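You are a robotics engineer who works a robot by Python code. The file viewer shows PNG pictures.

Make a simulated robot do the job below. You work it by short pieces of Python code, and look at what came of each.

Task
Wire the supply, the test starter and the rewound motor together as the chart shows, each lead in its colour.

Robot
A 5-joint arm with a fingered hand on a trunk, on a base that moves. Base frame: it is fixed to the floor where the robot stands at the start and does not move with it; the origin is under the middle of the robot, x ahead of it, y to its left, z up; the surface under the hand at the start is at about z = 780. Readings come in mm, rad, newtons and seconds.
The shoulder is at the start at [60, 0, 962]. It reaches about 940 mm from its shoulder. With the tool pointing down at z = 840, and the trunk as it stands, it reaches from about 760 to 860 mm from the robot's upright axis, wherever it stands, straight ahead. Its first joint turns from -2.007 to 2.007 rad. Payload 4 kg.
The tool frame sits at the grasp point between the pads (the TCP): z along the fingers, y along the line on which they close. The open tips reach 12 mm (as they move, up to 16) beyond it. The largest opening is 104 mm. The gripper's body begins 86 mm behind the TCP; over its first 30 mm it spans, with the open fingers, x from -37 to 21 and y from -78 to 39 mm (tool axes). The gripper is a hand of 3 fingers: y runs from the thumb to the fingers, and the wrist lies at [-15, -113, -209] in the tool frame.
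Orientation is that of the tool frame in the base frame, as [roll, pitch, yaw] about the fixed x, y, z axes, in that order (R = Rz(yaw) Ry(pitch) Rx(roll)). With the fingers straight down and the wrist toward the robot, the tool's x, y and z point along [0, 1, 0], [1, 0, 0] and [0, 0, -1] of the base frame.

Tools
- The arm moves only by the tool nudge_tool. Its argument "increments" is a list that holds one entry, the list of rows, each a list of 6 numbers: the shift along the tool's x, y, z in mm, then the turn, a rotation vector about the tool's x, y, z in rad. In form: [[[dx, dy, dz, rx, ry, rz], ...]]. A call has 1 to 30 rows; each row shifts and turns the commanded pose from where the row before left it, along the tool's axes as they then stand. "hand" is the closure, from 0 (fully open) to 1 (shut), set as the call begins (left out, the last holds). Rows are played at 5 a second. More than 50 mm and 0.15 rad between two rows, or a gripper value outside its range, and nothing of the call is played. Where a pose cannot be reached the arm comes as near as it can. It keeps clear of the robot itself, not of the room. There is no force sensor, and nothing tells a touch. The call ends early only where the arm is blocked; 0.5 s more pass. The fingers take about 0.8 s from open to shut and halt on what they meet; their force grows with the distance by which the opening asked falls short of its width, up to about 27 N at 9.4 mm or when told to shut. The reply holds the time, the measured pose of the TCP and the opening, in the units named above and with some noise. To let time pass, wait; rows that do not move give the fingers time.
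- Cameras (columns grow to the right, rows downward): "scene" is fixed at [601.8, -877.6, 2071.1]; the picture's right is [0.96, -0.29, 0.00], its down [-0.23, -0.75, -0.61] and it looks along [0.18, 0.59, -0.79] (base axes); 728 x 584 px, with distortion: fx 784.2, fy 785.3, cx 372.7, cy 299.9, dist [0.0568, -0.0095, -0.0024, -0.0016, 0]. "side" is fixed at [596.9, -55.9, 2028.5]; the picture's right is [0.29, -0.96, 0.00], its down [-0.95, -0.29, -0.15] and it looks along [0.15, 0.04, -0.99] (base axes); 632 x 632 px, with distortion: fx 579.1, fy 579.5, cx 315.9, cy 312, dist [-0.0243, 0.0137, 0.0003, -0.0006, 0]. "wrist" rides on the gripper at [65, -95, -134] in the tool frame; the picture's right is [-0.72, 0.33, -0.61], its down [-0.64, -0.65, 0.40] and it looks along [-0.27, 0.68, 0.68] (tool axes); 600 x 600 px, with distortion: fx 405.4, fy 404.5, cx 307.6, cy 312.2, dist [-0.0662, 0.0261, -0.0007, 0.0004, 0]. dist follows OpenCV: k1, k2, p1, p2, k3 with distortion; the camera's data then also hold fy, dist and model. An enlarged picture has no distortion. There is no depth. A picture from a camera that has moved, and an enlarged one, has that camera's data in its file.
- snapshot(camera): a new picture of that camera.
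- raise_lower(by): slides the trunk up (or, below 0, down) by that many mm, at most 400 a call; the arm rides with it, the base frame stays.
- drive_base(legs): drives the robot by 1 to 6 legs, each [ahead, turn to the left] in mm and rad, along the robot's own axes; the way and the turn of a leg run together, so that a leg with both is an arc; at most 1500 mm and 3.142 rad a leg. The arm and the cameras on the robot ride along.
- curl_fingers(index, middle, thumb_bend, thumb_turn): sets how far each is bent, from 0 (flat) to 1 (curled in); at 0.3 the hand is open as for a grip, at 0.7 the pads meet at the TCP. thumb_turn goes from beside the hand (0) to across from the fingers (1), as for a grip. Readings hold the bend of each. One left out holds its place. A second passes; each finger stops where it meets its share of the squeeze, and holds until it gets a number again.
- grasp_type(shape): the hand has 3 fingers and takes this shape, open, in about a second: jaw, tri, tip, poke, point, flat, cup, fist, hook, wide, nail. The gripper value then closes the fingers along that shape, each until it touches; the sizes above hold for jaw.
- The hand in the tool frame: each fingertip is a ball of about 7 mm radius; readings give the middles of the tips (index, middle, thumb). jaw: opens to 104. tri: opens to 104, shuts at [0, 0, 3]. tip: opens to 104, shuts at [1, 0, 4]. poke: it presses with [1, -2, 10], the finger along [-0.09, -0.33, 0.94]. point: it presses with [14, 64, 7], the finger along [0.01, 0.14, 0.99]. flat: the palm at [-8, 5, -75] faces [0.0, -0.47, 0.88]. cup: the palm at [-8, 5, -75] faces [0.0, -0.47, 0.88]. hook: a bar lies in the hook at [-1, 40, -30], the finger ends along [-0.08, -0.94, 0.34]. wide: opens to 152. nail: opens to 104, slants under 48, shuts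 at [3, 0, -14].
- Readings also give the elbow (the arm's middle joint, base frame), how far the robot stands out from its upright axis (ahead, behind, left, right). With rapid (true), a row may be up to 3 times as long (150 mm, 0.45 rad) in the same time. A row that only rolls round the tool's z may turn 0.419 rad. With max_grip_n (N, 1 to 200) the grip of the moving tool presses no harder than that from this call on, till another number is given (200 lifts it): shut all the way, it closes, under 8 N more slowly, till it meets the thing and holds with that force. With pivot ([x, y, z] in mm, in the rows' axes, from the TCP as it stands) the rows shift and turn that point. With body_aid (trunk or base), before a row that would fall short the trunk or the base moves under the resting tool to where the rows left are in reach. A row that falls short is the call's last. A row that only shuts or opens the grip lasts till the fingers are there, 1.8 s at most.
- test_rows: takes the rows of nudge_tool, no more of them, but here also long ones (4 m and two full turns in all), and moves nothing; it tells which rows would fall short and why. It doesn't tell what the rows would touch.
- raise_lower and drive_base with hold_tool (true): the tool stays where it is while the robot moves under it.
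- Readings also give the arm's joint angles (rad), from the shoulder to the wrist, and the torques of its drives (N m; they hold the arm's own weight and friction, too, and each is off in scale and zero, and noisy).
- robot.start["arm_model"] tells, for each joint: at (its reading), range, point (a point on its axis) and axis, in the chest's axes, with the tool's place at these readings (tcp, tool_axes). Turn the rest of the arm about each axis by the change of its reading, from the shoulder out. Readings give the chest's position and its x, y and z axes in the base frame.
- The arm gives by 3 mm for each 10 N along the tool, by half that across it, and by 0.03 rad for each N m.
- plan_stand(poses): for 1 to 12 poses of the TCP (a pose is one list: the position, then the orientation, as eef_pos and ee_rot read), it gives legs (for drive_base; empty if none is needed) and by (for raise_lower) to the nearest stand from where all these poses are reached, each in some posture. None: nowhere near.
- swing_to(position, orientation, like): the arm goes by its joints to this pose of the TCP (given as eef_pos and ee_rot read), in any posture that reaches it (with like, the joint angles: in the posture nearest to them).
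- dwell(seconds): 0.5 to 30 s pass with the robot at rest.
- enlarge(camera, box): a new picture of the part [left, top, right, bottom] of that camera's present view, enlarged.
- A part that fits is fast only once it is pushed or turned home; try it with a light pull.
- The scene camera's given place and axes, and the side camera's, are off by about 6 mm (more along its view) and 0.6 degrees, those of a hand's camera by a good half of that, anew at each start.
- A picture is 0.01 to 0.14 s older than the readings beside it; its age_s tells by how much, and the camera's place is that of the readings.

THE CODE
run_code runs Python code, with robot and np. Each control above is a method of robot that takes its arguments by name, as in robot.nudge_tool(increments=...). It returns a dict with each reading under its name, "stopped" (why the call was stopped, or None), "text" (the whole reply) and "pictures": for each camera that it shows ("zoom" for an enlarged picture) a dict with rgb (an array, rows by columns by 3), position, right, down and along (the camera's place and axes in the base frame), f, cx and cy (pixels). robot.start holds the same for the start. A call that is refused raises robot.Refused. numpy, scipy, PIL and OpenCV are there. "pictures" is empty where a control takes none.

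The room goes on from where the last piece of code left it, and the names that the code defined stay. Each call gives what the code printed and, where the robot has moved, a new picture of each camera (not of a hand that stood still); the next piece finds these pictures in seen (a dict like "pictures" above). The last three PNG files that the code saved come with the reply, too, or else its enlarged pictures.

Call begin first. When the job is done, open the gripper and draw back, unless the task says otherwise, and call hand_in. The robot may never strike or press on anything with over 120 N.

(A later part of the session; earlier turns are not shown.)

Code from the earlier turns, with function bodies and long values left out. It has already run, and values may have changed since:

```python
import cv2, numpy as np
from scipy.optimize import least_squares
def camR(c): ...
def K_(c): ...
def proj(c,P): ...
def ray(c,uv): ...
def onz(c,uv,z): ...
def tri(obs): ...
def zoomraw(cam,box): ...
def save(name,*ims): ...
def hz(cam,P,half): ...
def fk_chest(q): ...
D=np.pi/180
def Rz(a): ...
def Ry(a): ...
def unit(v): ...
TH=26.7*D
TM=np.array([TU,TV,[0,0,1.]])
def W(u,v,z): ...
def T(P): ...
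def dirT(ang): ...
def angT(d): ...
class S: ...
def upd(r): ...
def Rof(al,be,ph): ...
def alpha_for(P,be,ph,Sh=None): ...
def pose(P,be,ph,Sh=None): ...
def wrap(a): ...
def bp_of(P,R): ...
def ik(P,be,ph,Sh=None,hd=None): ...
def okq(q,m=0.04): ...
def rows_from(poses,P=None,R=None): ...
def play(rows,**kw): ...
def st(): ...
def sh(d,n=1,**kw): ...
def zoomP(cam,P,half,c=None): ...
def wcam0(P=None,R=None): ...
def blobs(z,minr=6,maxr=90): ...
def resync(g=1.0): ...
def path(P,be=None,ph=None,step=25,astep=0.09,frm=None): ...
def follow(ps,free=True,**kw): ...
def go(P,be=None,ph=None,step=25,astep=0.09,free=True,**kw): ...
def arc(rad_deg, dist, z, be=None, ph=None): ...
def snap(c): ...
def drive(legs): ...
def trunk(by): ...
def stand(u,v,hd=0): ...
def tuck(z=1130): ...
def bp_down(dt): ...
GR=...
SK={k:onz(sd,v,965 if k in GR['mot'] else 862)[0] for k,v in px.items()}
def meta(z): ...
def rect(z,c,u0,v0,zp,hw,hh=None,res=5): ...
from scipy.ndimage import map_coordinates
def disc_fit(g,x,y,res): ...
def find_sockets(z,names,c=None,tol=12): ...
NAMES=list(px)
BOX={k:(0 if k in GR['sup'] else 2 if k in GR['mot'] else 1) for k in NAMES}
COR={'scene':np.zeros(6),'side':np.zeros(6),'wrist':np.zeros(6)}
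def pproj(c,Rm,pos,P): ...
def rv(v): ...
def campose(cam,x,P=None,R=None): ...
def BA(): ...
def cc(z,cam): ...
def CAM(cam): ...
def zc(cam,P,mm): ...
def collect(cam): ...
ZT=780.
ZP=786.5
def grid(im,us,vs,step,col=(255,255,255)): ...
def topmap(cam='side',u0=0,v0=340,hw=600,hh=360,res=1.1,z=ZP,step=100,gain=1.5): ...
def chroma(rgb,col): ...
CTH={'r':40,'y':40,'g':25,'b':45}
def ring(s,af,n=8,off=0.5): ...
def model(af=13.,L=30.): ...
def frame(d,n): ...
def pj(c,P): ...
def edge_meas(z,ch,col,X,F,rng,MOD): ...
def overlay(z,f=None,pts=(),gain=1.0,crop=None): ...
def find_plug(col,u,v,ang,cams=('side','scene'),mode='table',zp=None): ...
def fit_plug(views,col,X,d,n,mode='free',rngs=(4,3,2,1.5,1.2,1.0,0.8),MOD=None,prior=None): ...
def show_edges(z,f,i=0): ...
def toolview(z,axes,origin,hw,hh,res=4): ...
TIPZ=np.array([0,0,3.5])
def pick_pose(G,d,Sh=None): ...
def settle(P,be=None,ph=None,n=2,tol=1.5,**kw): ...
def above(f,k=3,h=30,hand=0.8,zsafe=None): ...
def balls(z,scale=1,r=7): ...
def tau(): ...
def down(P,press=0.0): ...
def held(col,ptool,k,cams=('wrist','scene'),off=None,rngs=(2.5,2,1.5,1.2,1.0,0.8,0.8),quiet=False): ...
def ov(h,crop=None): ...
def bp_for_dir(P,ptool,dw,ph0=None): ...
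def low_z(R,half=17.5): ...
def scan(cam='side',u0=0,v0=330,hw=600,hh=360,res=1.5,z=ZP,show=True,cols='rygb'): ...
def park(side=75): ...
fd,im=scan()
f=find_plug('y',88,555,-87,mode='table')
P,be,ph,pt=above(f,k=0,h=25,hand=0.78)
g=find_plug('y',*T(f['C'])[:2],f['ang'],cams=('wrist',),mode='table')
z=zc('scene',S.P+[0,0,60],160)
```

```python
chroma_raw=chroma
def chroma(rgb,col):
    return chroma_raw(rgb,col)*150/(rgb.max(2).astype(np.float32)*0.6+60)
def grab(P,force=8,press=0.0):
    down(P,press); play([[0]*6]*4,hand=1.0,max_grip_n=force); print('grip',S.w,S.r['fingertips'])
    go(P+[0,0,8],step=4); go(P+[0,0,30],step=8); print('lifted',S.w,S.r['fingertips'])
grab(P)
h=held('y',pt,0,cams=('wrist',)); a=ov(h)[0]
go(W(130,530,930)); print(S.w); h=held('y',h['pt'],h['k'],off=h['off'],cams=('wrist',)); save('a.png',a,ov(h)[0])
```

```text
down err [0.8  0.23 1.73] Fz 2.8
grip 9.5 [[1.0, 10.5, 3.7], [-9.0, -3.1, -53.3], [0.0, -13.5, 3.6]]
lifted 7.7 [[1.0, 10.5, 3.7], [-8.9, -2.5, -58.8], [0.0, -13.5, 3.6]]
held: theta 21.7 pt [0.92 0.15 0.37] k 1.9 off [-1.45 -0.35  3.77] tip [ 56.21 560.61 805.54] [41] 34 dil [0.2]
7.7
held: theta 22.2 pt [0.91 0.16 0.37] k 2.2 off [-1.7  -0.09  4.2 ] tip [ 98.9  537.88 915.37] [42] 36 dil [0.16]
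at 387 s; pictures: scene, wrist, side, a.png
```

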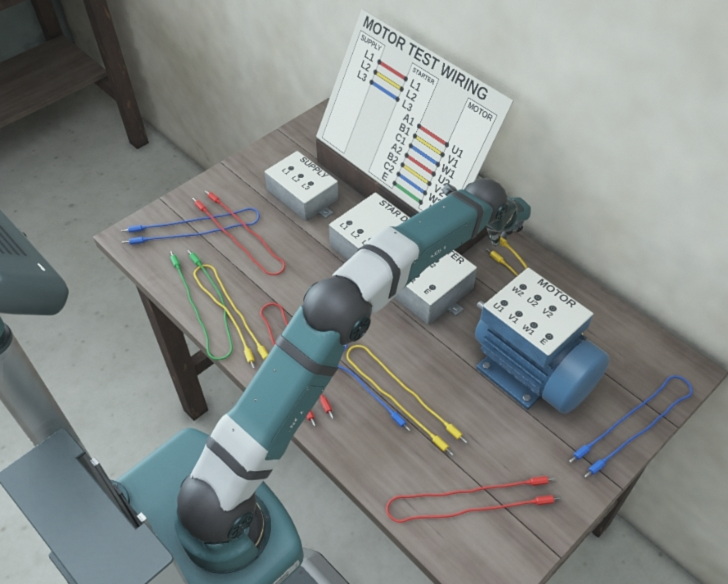

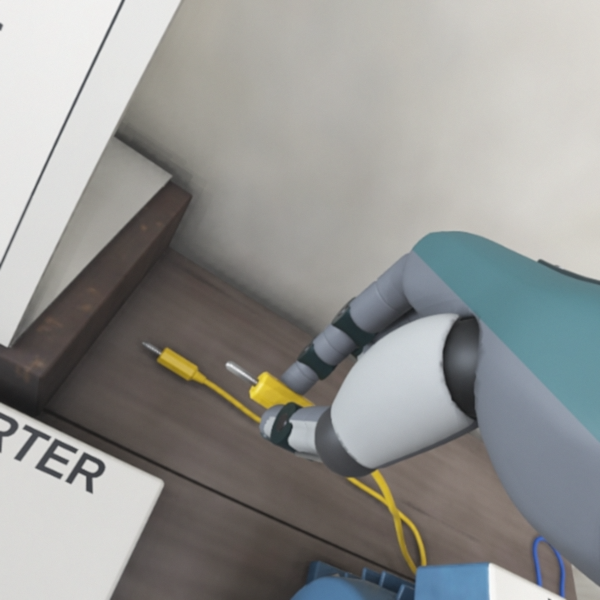

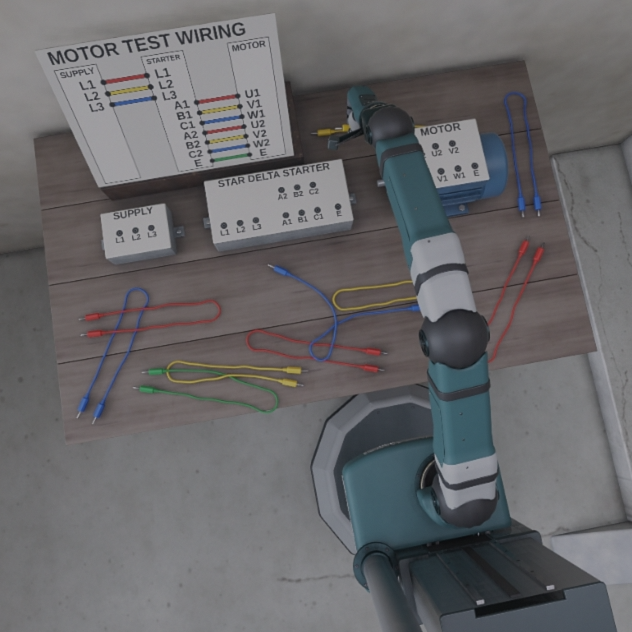

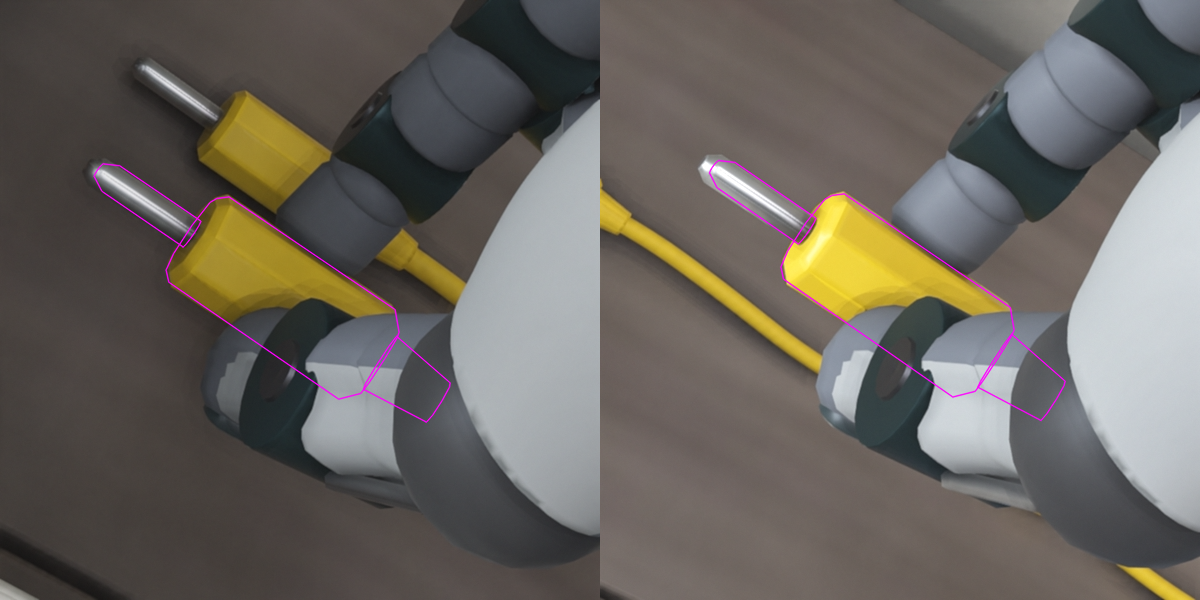

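```python
go(W(150,540,990)); trunk(250); print(S.w); a=zc('scene',W(150,540,1000),300)
trunk(240); print(S.w); upd(robot.dwell(seconds=2)); st()
b=zc('scene',W(150,540,1100),400); save('a.png',a,b)
```

```text
7.8
7.8
TCP(uvz) [ 150.06  540.51 1479.  ] radial -2.0 be 142.3 ph 12.0 w 8.1 q [-0.02  0.82  0.78  0.88  0.21] base [ 199.46 -266.2  1456.1 ] hd -0.9 t 397.8
at 398 s; pictures: scene, wrist, side, a.png
```

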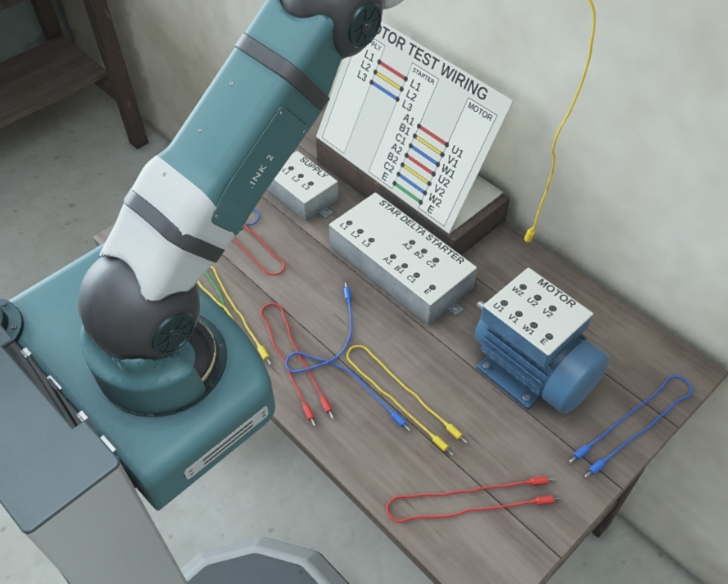

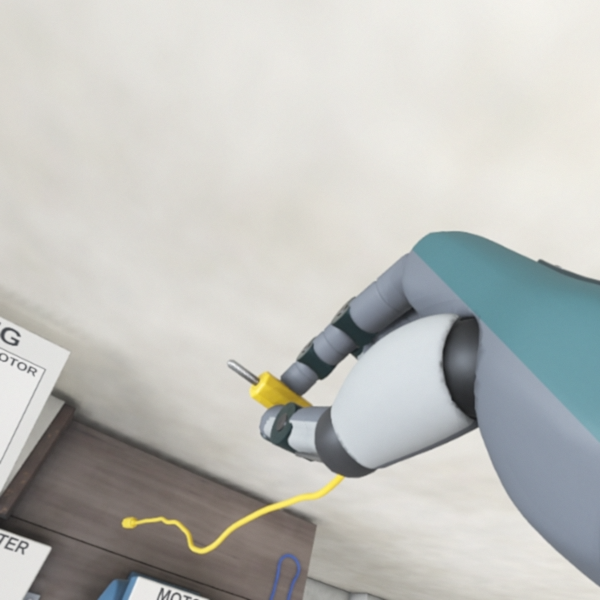

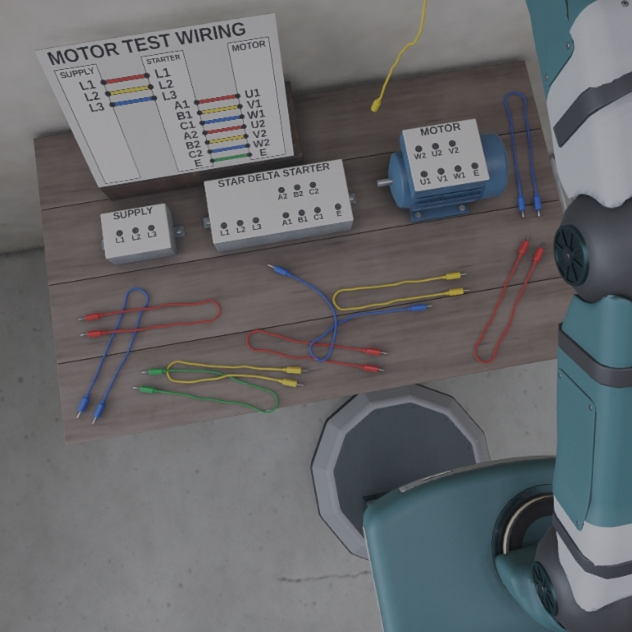

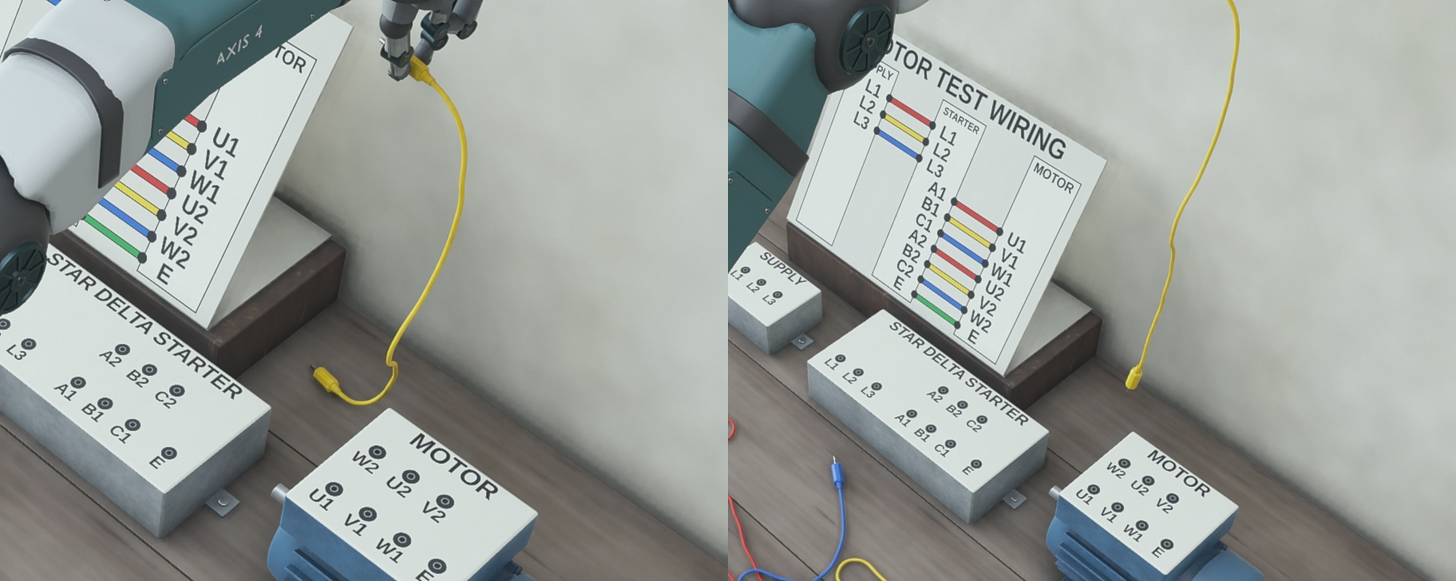

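```python
print(T(tri([(CAM('side'),[375,106]),(CAM('scene'),[530,236])])[0]))
go(W(110,480,1510),step=12); go(W(90,305,1510),step=12); 
r=upd(robot.raise_lower(by=-250,hold_tool=True)); resync(0.5); st()
upd(robot.dwell(seconds=2))
```

```text
[179.26 549.07 959.74]
TCP(uvz) [  88.82  306.13 1510.8 ] radial -9.5 be 142.3 ph 12.2 w 8.1 q [-0.15  0.18  0.95  1.35  0.21] base [ 198.65 -266.02 1206.4 ] hd -0.9 t 411.4
at 414 s; pictures: scene, wrist, side
```

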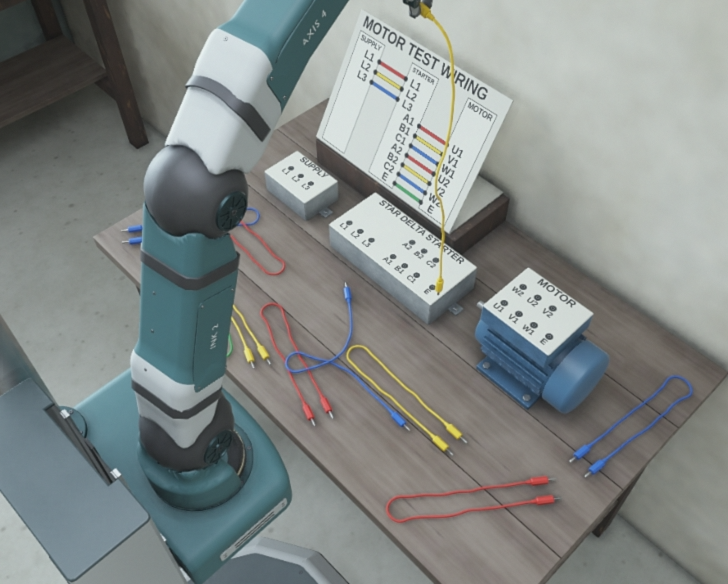

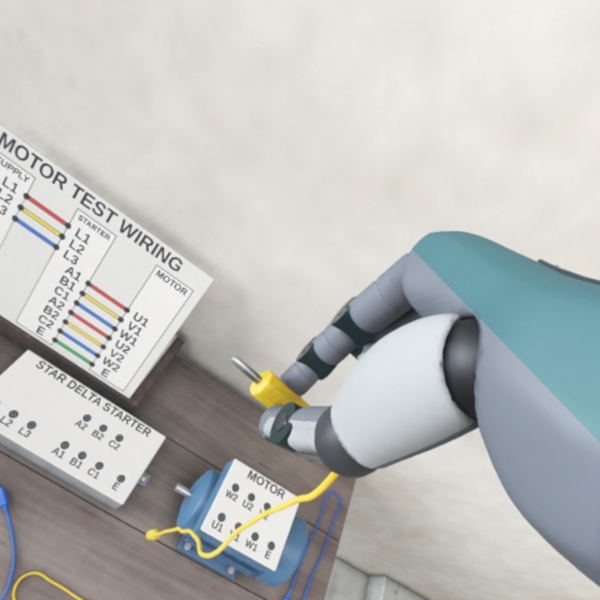

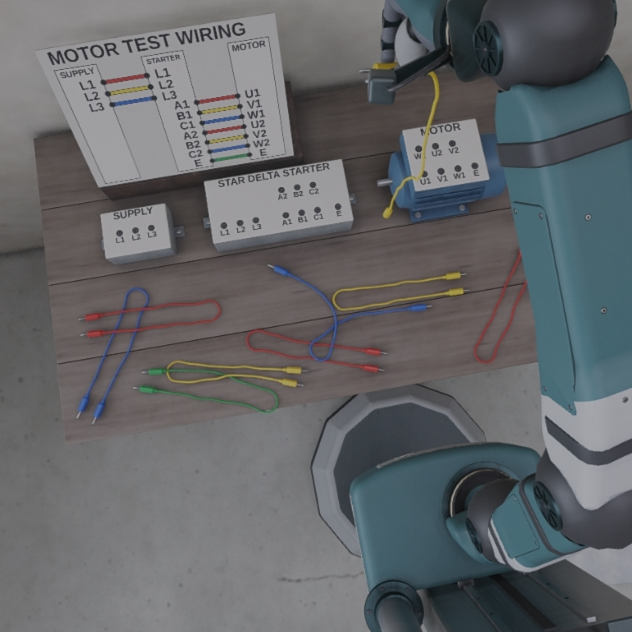

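```python
go(W(55,300,1345),step=15); upd(robot.dwell(seconds=1.5))
go(W(75,290,1325),step=6); go(W(130,255,1270),step=8); a=zc('scene',W(130,280,850),200)
go(W(200,230,1180),step=10); b=zc('scene',W(130,280,850),200)
go(W(290,240,1060),step=12)
save('a.png',a,b); st()
```

```text
TCP(uvz) [ 289.69  241.93 1060.3 ] radial 14.4 be 142.1 ph 12.1 w 7.4 q [ 0.27  0.19  2.33 -0.04  0.21] base [ 198.79 -266.2  1206.5 ] hd -0.9 t 432.6
at 433 s; pictures: scene, wrist, side, a.png
```

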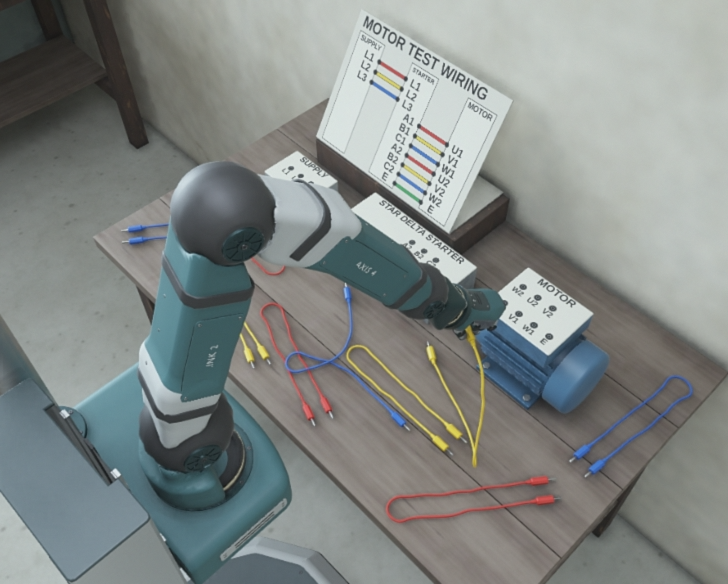

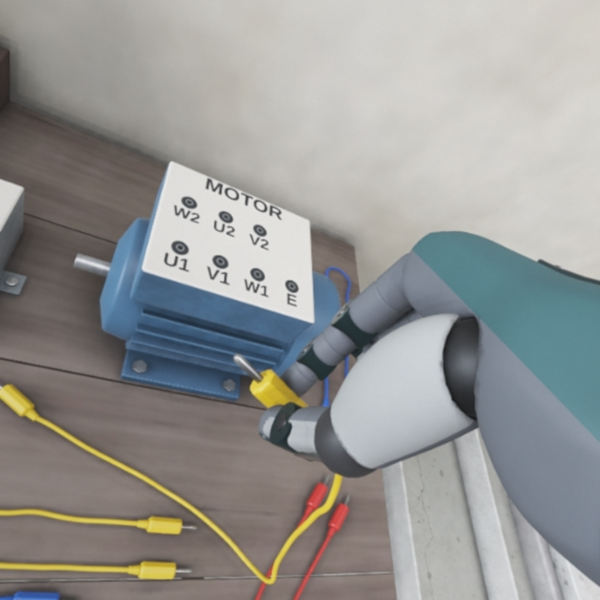

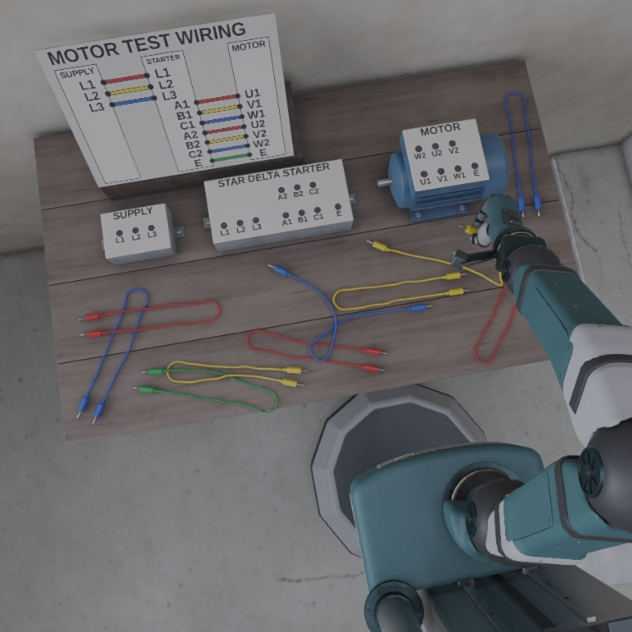

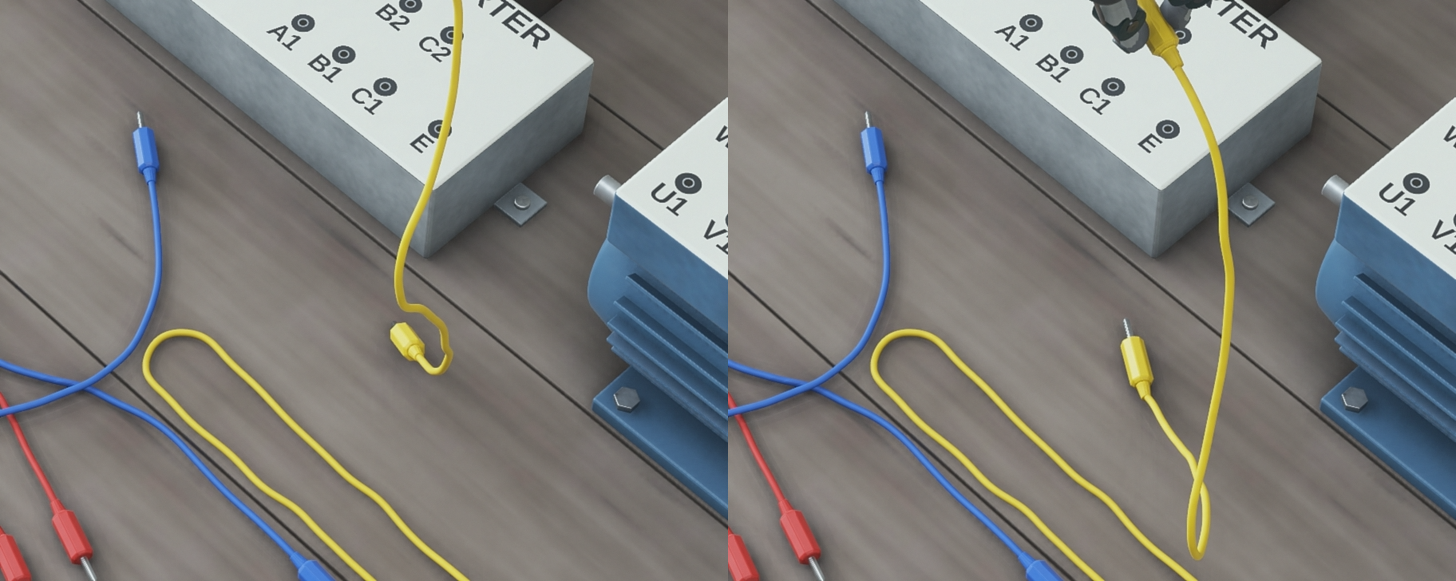

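```python
def lay(u,v,ang,ptool,zvia=None,rise=100):
    Pp=W(u,v,800); be,ph=bp_for_dir(Pp,ptool,dirT(ang)); R=pose(Pp,be,ph); print('lay be,ph',be/D,ph/D,'ytilt %.0f'%np.degrees(np.arcsin(-R[2,1])))
    go(W(u,v,S.Pc[2] if zvia is None else zvia),be,ph,step=15)
    Pp[2]=ZT-low_z(R)+1.5; go(Pp+[0,0,10],step=15); go(Pp,step=5); print('at release w',S.w,S.err)
    play([[0]*6]*3,hand=0.78); go(S.Pc+[0,0,25],step=8); go(S.Pc+[0,0,rise])
r=upd(robot.raise_lower(by=-240,hold_tool=True)); resync(0.5)
go(W(275,260,950),step=12)
lay(255,288,-62,unit([0.99,0,0.13]),zvia=880)
park(-75); fd,im=scan(); print(fd); save('a.png',im)
```

```text
lay be,ph 160.68325262438887 21.850649567767952 ytilt 19
at release w 7.4 [-1.06 -0.32  1.6 ]
[('r', 102.9, 83.0, 108.0), ('r', 90.9, 49.2, 109.0), ('y', 306.3, 180.2, 91.0), ('y', -71.5, 72.3, 103.0), ('y', -84.7, 47.9, 111.0), ('g', -357.5, 118.7, -84.0), ('g', -381.5, 83.9, -72.0), ('b', 496.1, 352.9, -174.0), ('b', 531.7, 349.2, -173.0), ('b', -60.7, 290.8, -54.0), ('b', 219.7, 159.7, 94.0), ('b', -520.1, 76.4, -149.0), ('b', -488.7, 58.6, -148.0)]
at 457 s; pictures: scene, wrist, side, a.png
```

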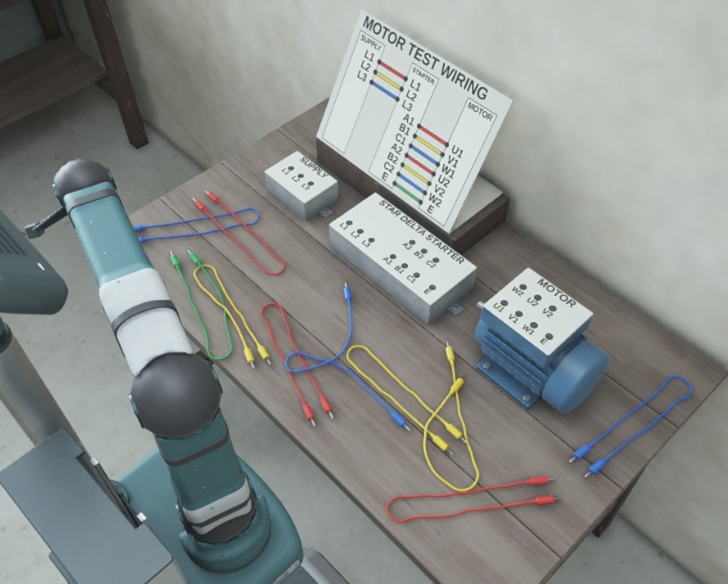

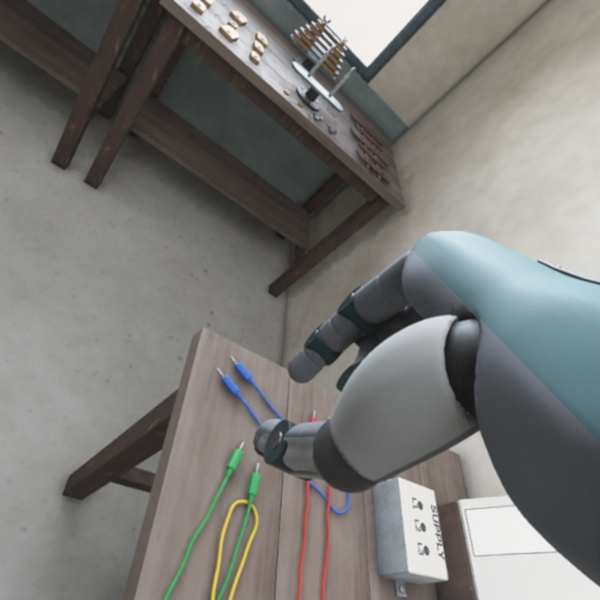

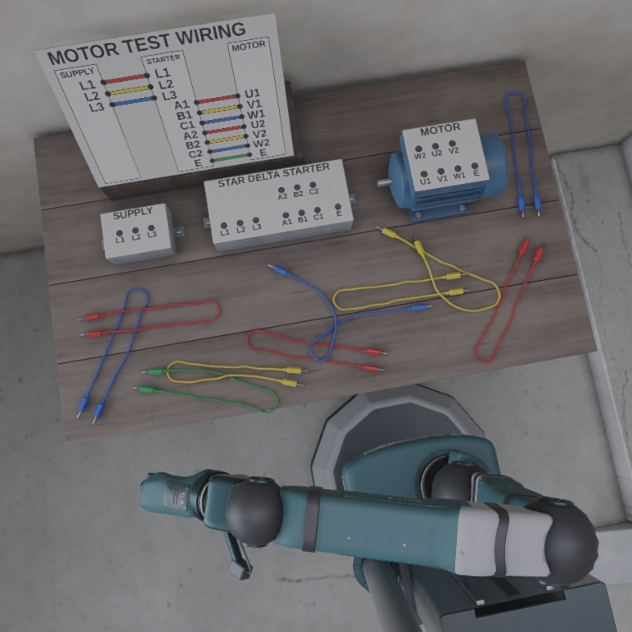

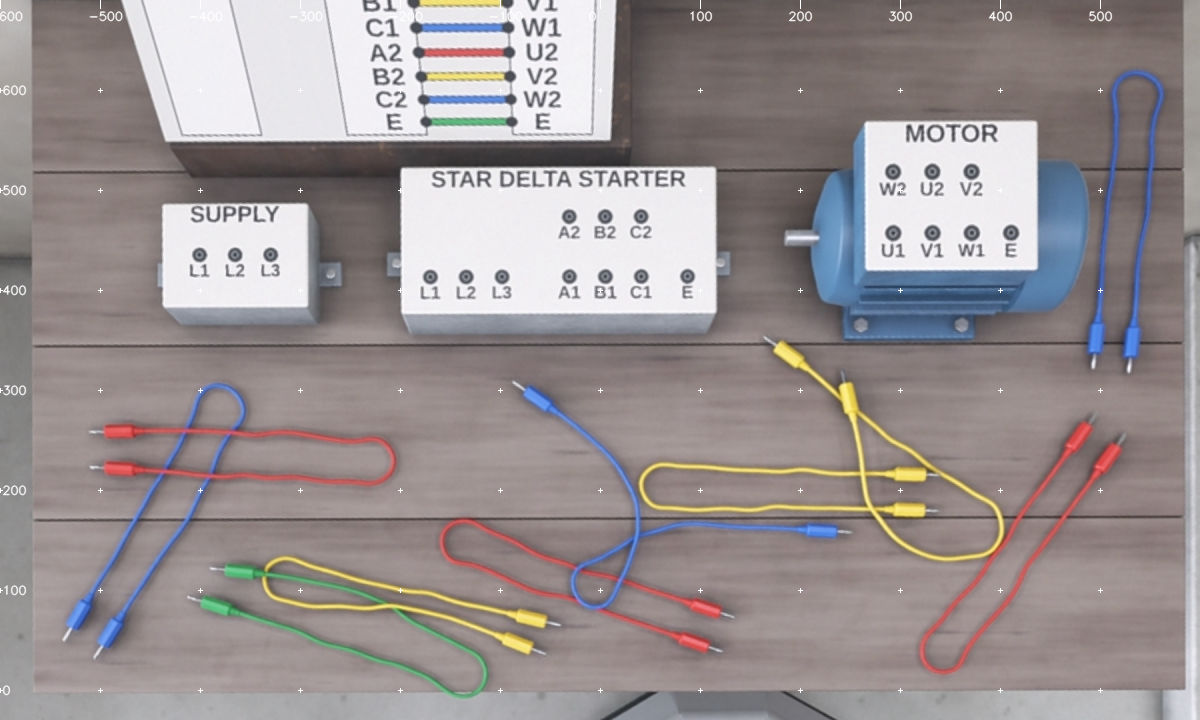

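```python
def theta_from(f,u,v,hd=0):
    Sh=W(u,v,S.S[2])+60*dirT(hd); G=f['C'].copy()
    try: P,be,ph,pt=pick_pose(G,f['d'],Sh)
    except ValueError: return None
    return np.degrees(np.arctan2(pt[2],abs(pt[0]))),np.sign(pt[0]),ik(P,be,ph,Sh,TH-hd*D)
def stand_for(f,th,v=-290,s=1,hd=0):
    best=None
    for u in np.arange(-900,560,5.):
        r=theta_from(f,u,v,hd)
        if r is None or r[1]!=s or not okq(r[2]): continue
        e=abs(r[0]-th)
        if best is None or e<best[0]: best=(e,u,r[0])
    print('stand_for',best); return best[1]
f=find_plug('b',-61,291,-54,mode='table')
u=stand_for(f,42); tuck(); stand(u,-290,0)
P,be,ph,pt=above(f,k=4,h=25,hand=0.76)
g=find_plug('b',*T(f['C'])[:2],f['ang'],cams=('wrist',),mode='table')
down(P); a=zc('wrist',S.P,35); b=zc('scene',S.P,60); save('a.png',a,b)
```

```text
b C [-61.47 290.96 786.5 ] ang -55.0 pitch 0.0 [83, 73] 155 med 0.04 bias 0.13
stand_for (np.float64(0.33034689130917627), np.float64(35.0), np.float64(41.669653108690824))
TCP(uvz) [  12.48  268.75 1131.9 ] radial -0.3 be 135.0 ph -0.1 w 24.6 q [ 0.04 -0.1   1.73  0.73 -0.  ] base [  31.96 -291.44  965.6 ] hd -2.2 t 471.6
pick theta 40.1 s 1.0 be 127.7 ph 54.4 q [-0.06  0.43  0.    2.33  0.   -0.53  0.95]
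big err [-1.47 -0.39  3.72]
b C [-60.7  290.67 786.5 ] ang -54.9 pitch 0.0 [40] 40 med 0.02 bias 0.10
down err [ 0.94 -0.71  1.22] Fz 2.8
at 481 s; pictures: scene, wrist, side, a.png
```

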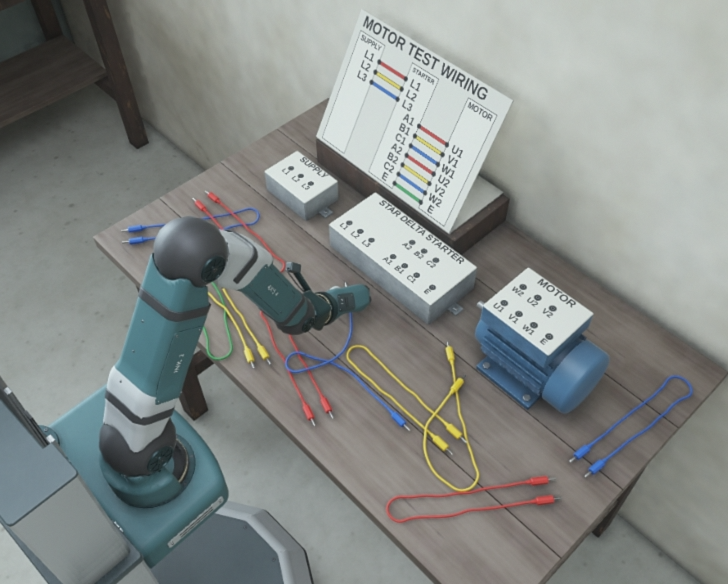

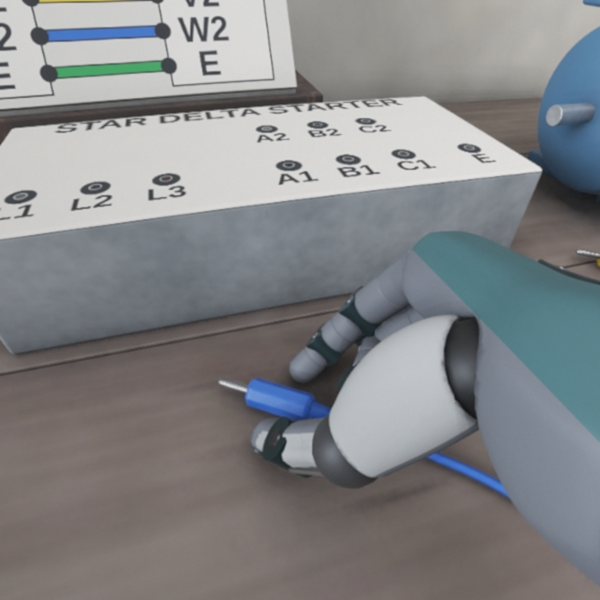

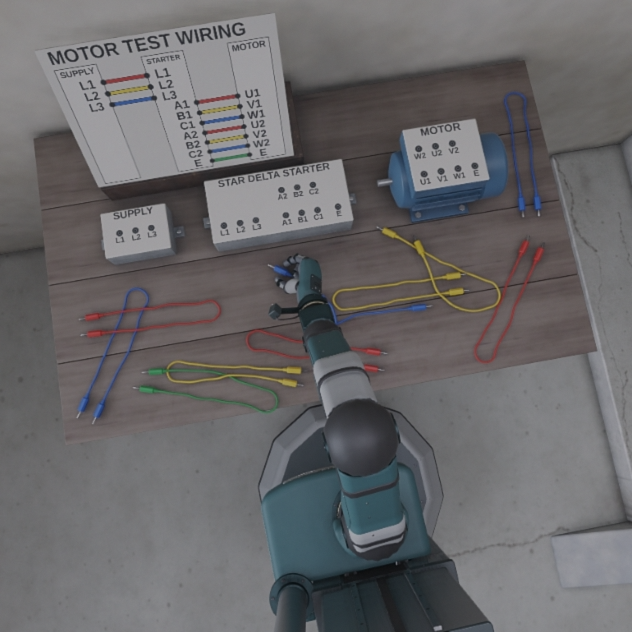

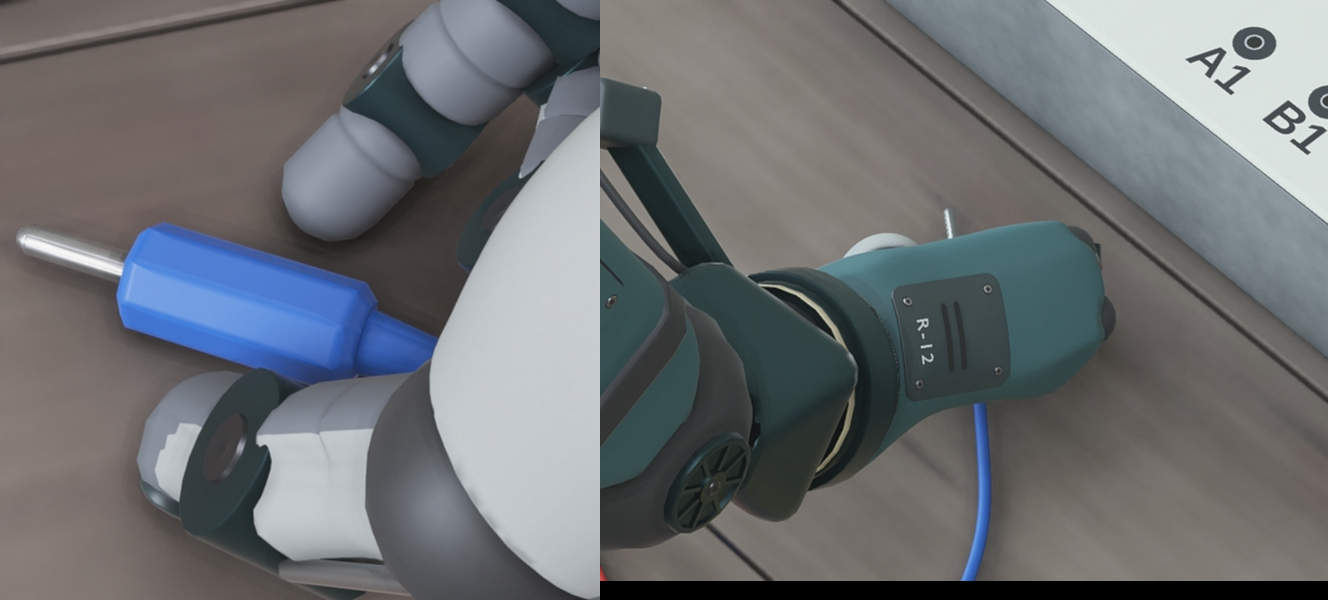

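```python
play([[0]*6]*4,hand=1.0,max_grip_n=8); print('grip',S.w,S.r['fingertips'])
go(P+[0,0,8],step=4); go(P+[0,0,30],step=8); print('lifted',S.w,S.r['fingertips'])
h=held('b',pt,4,cams=('wrist',)); a=ov(h)[0]
go(W(-40,280,900)); bi,fi=bp_down(pt); go(W(10,300,930),bi,fi,astep=0.1); upd(robot.dwell(seconds=1)); st(); print(S.w,S.r['fingertips'])
h=held('b',pt,4,cams=('wrist','scene','side')); save('a.png',a,*ov(h)[:1]); save('b.png',*ov(h)[1:])
```

```text
grip 5.6 [[0.7, 9.5, 3.3], [-7.8, -3.8, -50.8], [1.1, -13.0, 2.8]]
lifted 7.7 [[0.5, 10.2, 4.2], [-8.4, -2.9, -54.3], [0.7, -13.7, 3.0]]
held: theta 38.4 pt [ 0.78 -0.05  0.62] k 4.1 off [-2.19 -0.58  2.72] tip [-87.18 304.77 815.12] [49] 41 dil [0.17]
TCP(uvz) [  9.87 300.06 928.  ] radial -4.9 be 120.9 ph -62.6 w 6.3 q [-0.04  0.09  2.27 -0.25 -1.1 ] base [  31.92 -291.53  965.6 ] hd -2.1 t 491.4
6.3 [[0.0, 10.2, 3.3], [-8.4, -2.9, -54.3], [1.0, -13.2, 3.0]]
held: theta 39.6 pt [0.77 0.03 0.64] k 4.2 off [-1.84 -1.05  2.27] tip [ 13.12 304.06 891.5 ] [46, 30, 32] 92 dil [-0.02  0.11  0.11]
at 491 s; pictures: scene, wrist, side, a.png, b.png
```

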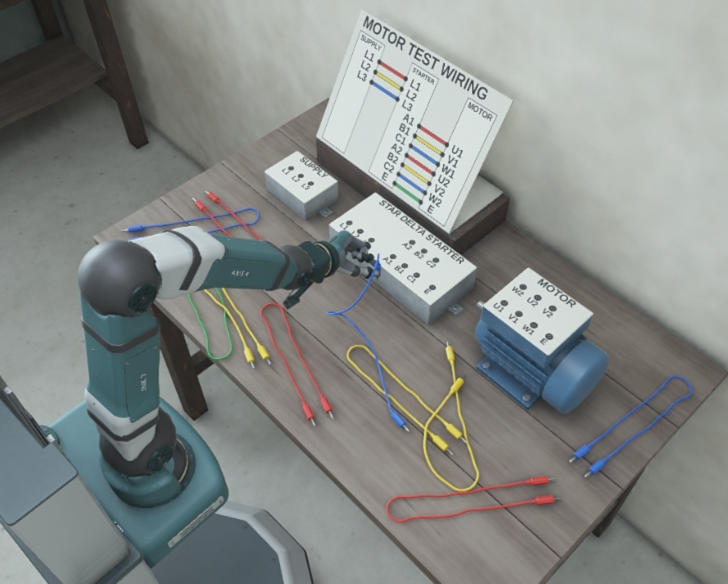

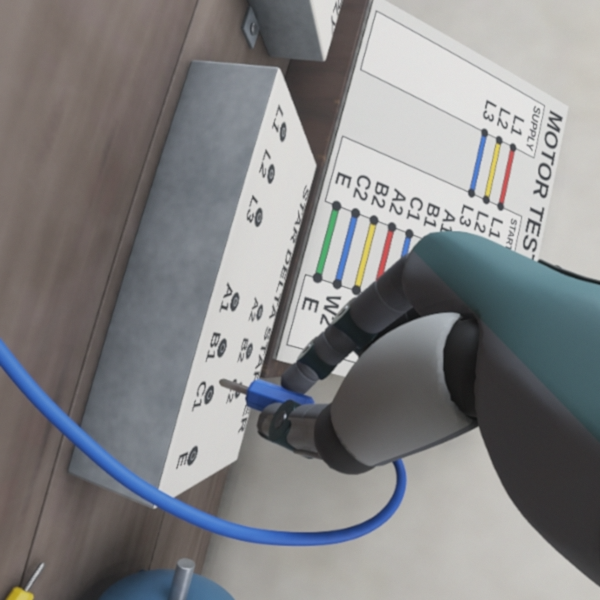

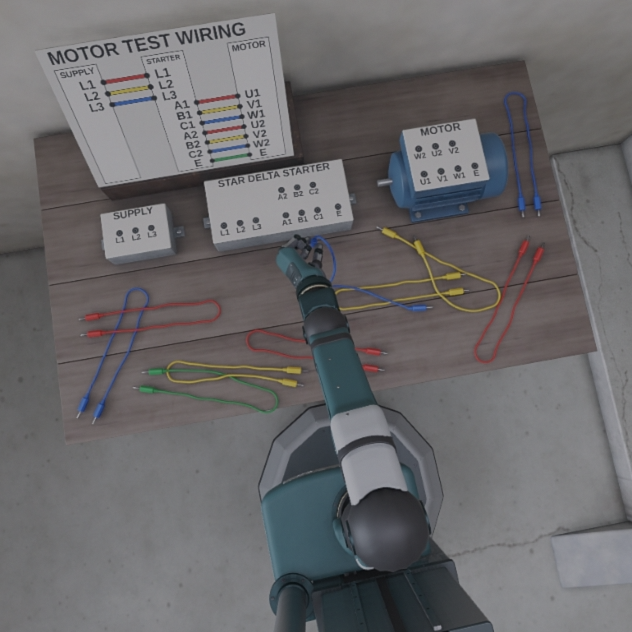

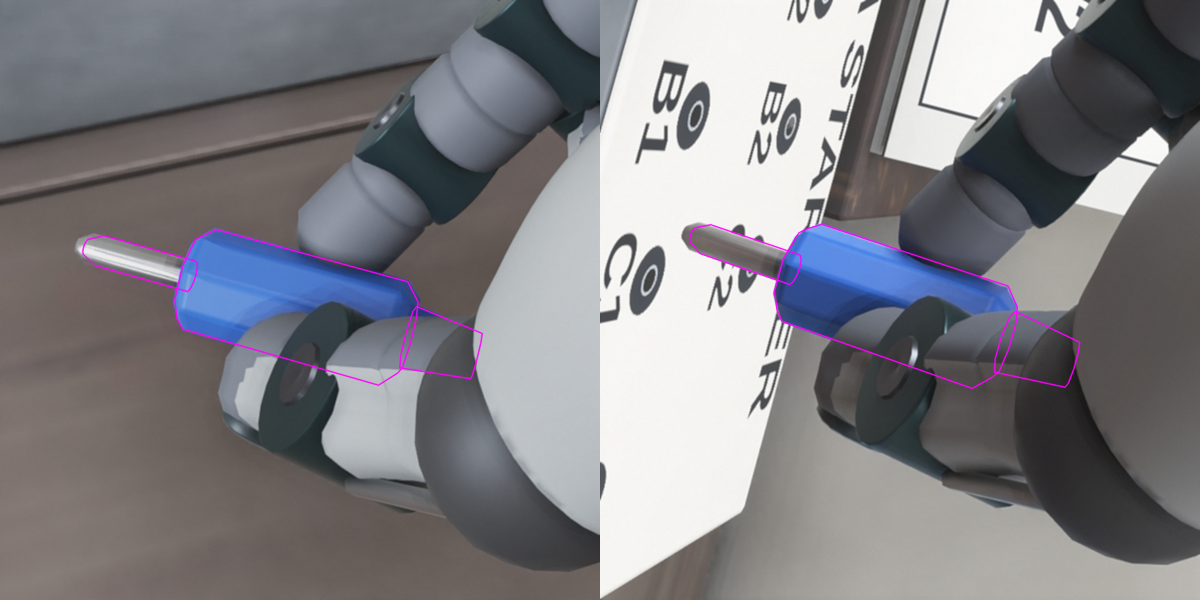

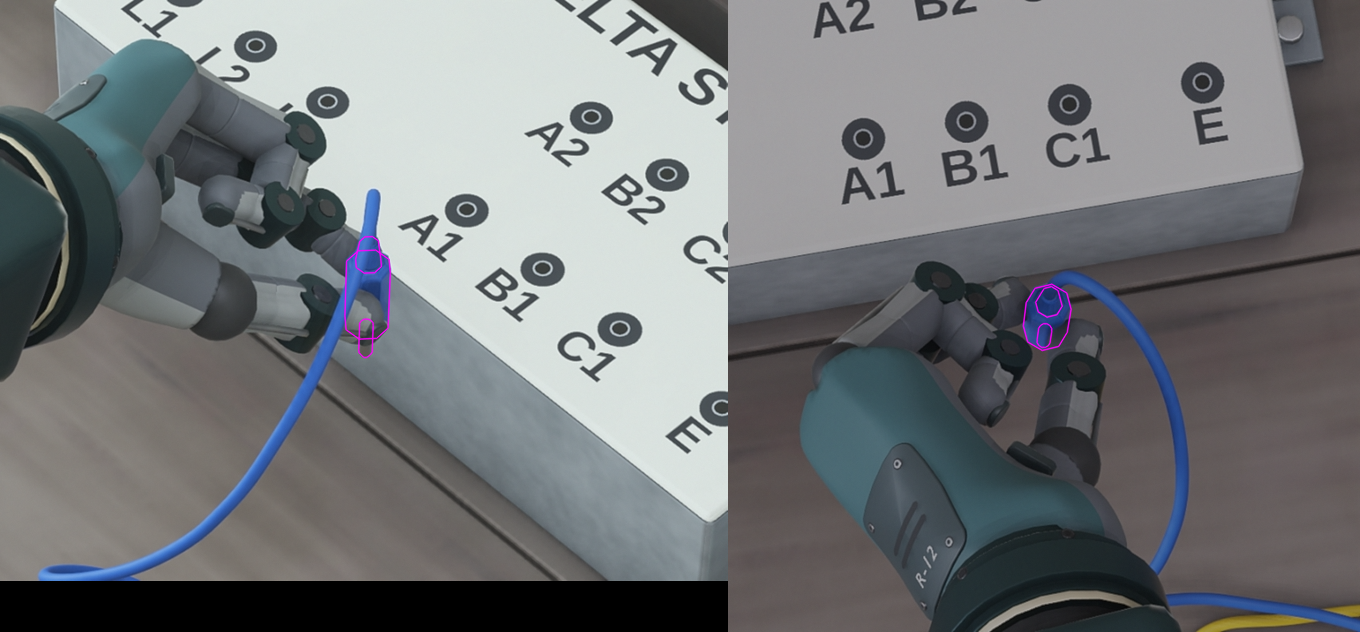

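```python
PL=16.
PIN=np.vstack([ring(0,3.9,12),ring(PL-1.6,3.9,12),ring(PL,1.8,12)])
_edge_body=edge_meas
def edge_meas(z,ch,col,X,F,rng,MOD):
    out=_edge_body(z,ch,col,X,F,rng,MOD)
    if z.get('pin') and rng<=2:
        g=cv2.GaussianBlur(z['rgb'].astype(np.float32).mean(2),(0,0),0.7); white=np.percentile(g,92)
        sc_=z['f']/((X-z['position'])@z['along']); ts=np.arange(-(rng+.5)*sc_,(rng+.5)*sc_,0.5)
        side=unit(np.cross(F[:,2],X-z['position'])); sl=F.T@side
        for s_ in np.arange(3,PL-2,1.0):
            got=[]
            for sg in (1,-1):
                m=np.array([0,0,s_])+sg*2.0*sl; p=pj(z,X+F@m)[0]; a_=pj(z,X+F@(m+[0,0,1]))[0]-p; nrm=unit([a_[1],-a_[0]])
                if nrm@(pj(z,X+F@(m+sg*sl))[0]-p)<0: nrm=-nrm
                pr=map_coordinates(g,[p[1]+ts*nrm[1],p[0]+ts*nrm[0]],order=1,mode='nearest')
                if pr[-4:].min()<0.85*white: break
                lo=pr[:len(pr)//2].min()
                if lo>0.7*white: break
                th=(pr[-4:].mean()+min(lo*1.3,0.6*white))/2; k=np.nonzero(pr<th)[0]
                if not len(k): break
                k=k[-1]; tt=ts[k]+0.5*(th-pr[k])/(pr[k+1]-pr[k]); got.append((m,nrm,p+tt*nrm,sc_))
            if len(got)==2 and abs(np.linalg.norm(got[0][2]-got[1][2])/sc_-4.0)<0.45: out+=got
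    return out
def grp(name): return [n for n in GR.values() if name in n][0]
FILLED={}
def fixpose(name,quiet=False):
    names=[k for k in NAMES if BOX[k]==BOX[name] and k not in FILLED and np.linalg.norm(SK[k]-SK[name])<125]
    Pt=T(np.array([SK[k] for k in names])); m=(Pt.min(0)+Pt.max(0))/2
    z=zc('wrist',W(*m),max(45,(Pt[:,0].max()-Pt[:,0].min())/2+28)); fs=find_sockets(z,names,tol=7)
    if not fs: print('no sockets seen'); return None
    P_,R_=S.P.copy(),S.R.copy(); pts=np.array([SK[k] for k in fs]); uv=np.array(list(fs.values()))
    def res(x):
        Rm,pos=campose('wrist',COR['wrist'],P_+x[:3],rv(x[3:])@R_); return np.r_[(pproj(z,Rm,pos,pts)-uv).ravel()/0.25,x/[.8,.8,.8,.002,.002,.002]]
    s=least_squares(res,np.zeros(6),x_scale=[1,1,1,.003,.003,.003],loss='soft_l1',f_scale=2); S.P=P_+s.x[:3]; S.R=rv(s.x[3:])@R_
    if not quiet: print('fixpose',list(fs),'d',s.x[:3]@TM.T,s.x[3:]/D,'rms %.2f'%(np.sqrt((s.fun[:-6]**2).mean())*.25))
    return fs
def held(col,ptool,k,cams=('wrist','scene'),off=None,rngs=(2.5,2,1.5,1.2,1.0,0.8,0.8),quiet=False,pin=True,n=None):
    ptool=unit(ptool)
    if off is None:
        e=np.array([0,0,1.])-ptool*ptool[2]; off=unit(e)*2.7+[0,-0.7,0]
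    d=S.R@ptool; C=S.P+S.R@(TIPZ+off)+k*d; vs=[zc(c,C+8*d,38) for c in cams]
    for z in vs: z['pin']=pin and z['cam']=='wrist'
    P_,R_=S.P.copy(),S.R.copy(); single=len(cams)==1
    def prior(X,F):
        c=R_.T@(X-(15+k)*F[:,2]-P_); return np.array([(c[1]+0.7)/(0.5 if single else 1.5)*0.25,(R_[:,1]@F[:,2])/(0.015 if single else 0.1)*0.25])
    f=fit_plug(vs,col,C+15*d,d,S.R[:,1] if n is None else n,'free',prior=prior,rngs=rngs)
    if f is None: print('no fit'); return dict(views=vs)
    f['tip']=f['X']+PL*f['d']; f['col']=col
    f['views']=vs; f['pt']=R_.T@f['d']; f['Xt']=R_.T@(f['X']-P_); f['tt']=R_.T@(f['tip']-P_); f['Ft']=R_.T@f['F']
    f['k']=(f['Xt']-TIPZ)@f['pt']-15; f['off']=f['Xt']-TIPZ-(f['k']+15)*f['pt']
    if not quiet: print('held: theta %.1f pt'%np.degrees(np.arctan2(f['pt'][2],abs(f['pt'][0]))),f['pt'],'k %.1f'%f['k'],'off',f['off'],'tt',f['tt'],f['n'],f['inl'],'dil',f['dil'])
    return f
def look(name,h,cams=('wrist','side','scene'),quiet=False):
    upd(robot.dwell(seconds=0.5)); fixpose(name,quiet); h2=held(h['col'],h['pt'],h['k'],cams,off=h['off'],quiet=quiet)
    if 'X' not in h2: return h2
    h2['e']=(h2['tip']-SK[name])@TM.T; h2['tilt']=np.degrees(h2['d']@TM.T)[:2]
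    print(name,'tip-socket',h2['e'],'tilt',h2['tilt'],'w',S.w,'P-Pc',(S.P-S.Pc)@TM.T); return h2
def tip_to(Ptip,h,**kw):
    be,ph=bp_down(h['pt']); P=Ptip-pose(Ptip,be,ph)@h['tt']; P=Ptip-pose(P,be,ph)@h['tt']; return go(P,be,ph,**kw)
h['col']='b'; h['tt']=h['Xt']+PL*h['pt']
tip_to(SK['C2']+[0,0,45],h,step=15); tip_to(SK['C2']+[0,0,14],h,step=10)
h=look('C2',h); save('a.png',*[overlay(z,h,pts=[SK['C2']],crop=520,gain=1.4 if z['cam']=='side' else 1) for z in h['views']])
```

```text
fixpose ['A1', 'B1', 'C1', 'E', 'A2', 'B2', 'C2'] d [-0.19  1.18  0.11] [-0.    0.06 -0.09] rms 0.04
held: theta 40.3 pt [0.76 0.02 0.65] k 4.2 off [-2.11 -1.06  2.51] tt [24.69 -0.47 28.76] [45, 34, 22] 94 dil [-0.02 -0.04  0.15]
C2 tip-socket [ 1.08  0.16 14.18] tilt [1.12 0.41] w 6.2 P-Pc [ 0.01 -0.42  0.46]
at 496 s; pictures: scene, wrist, side, a.png
```

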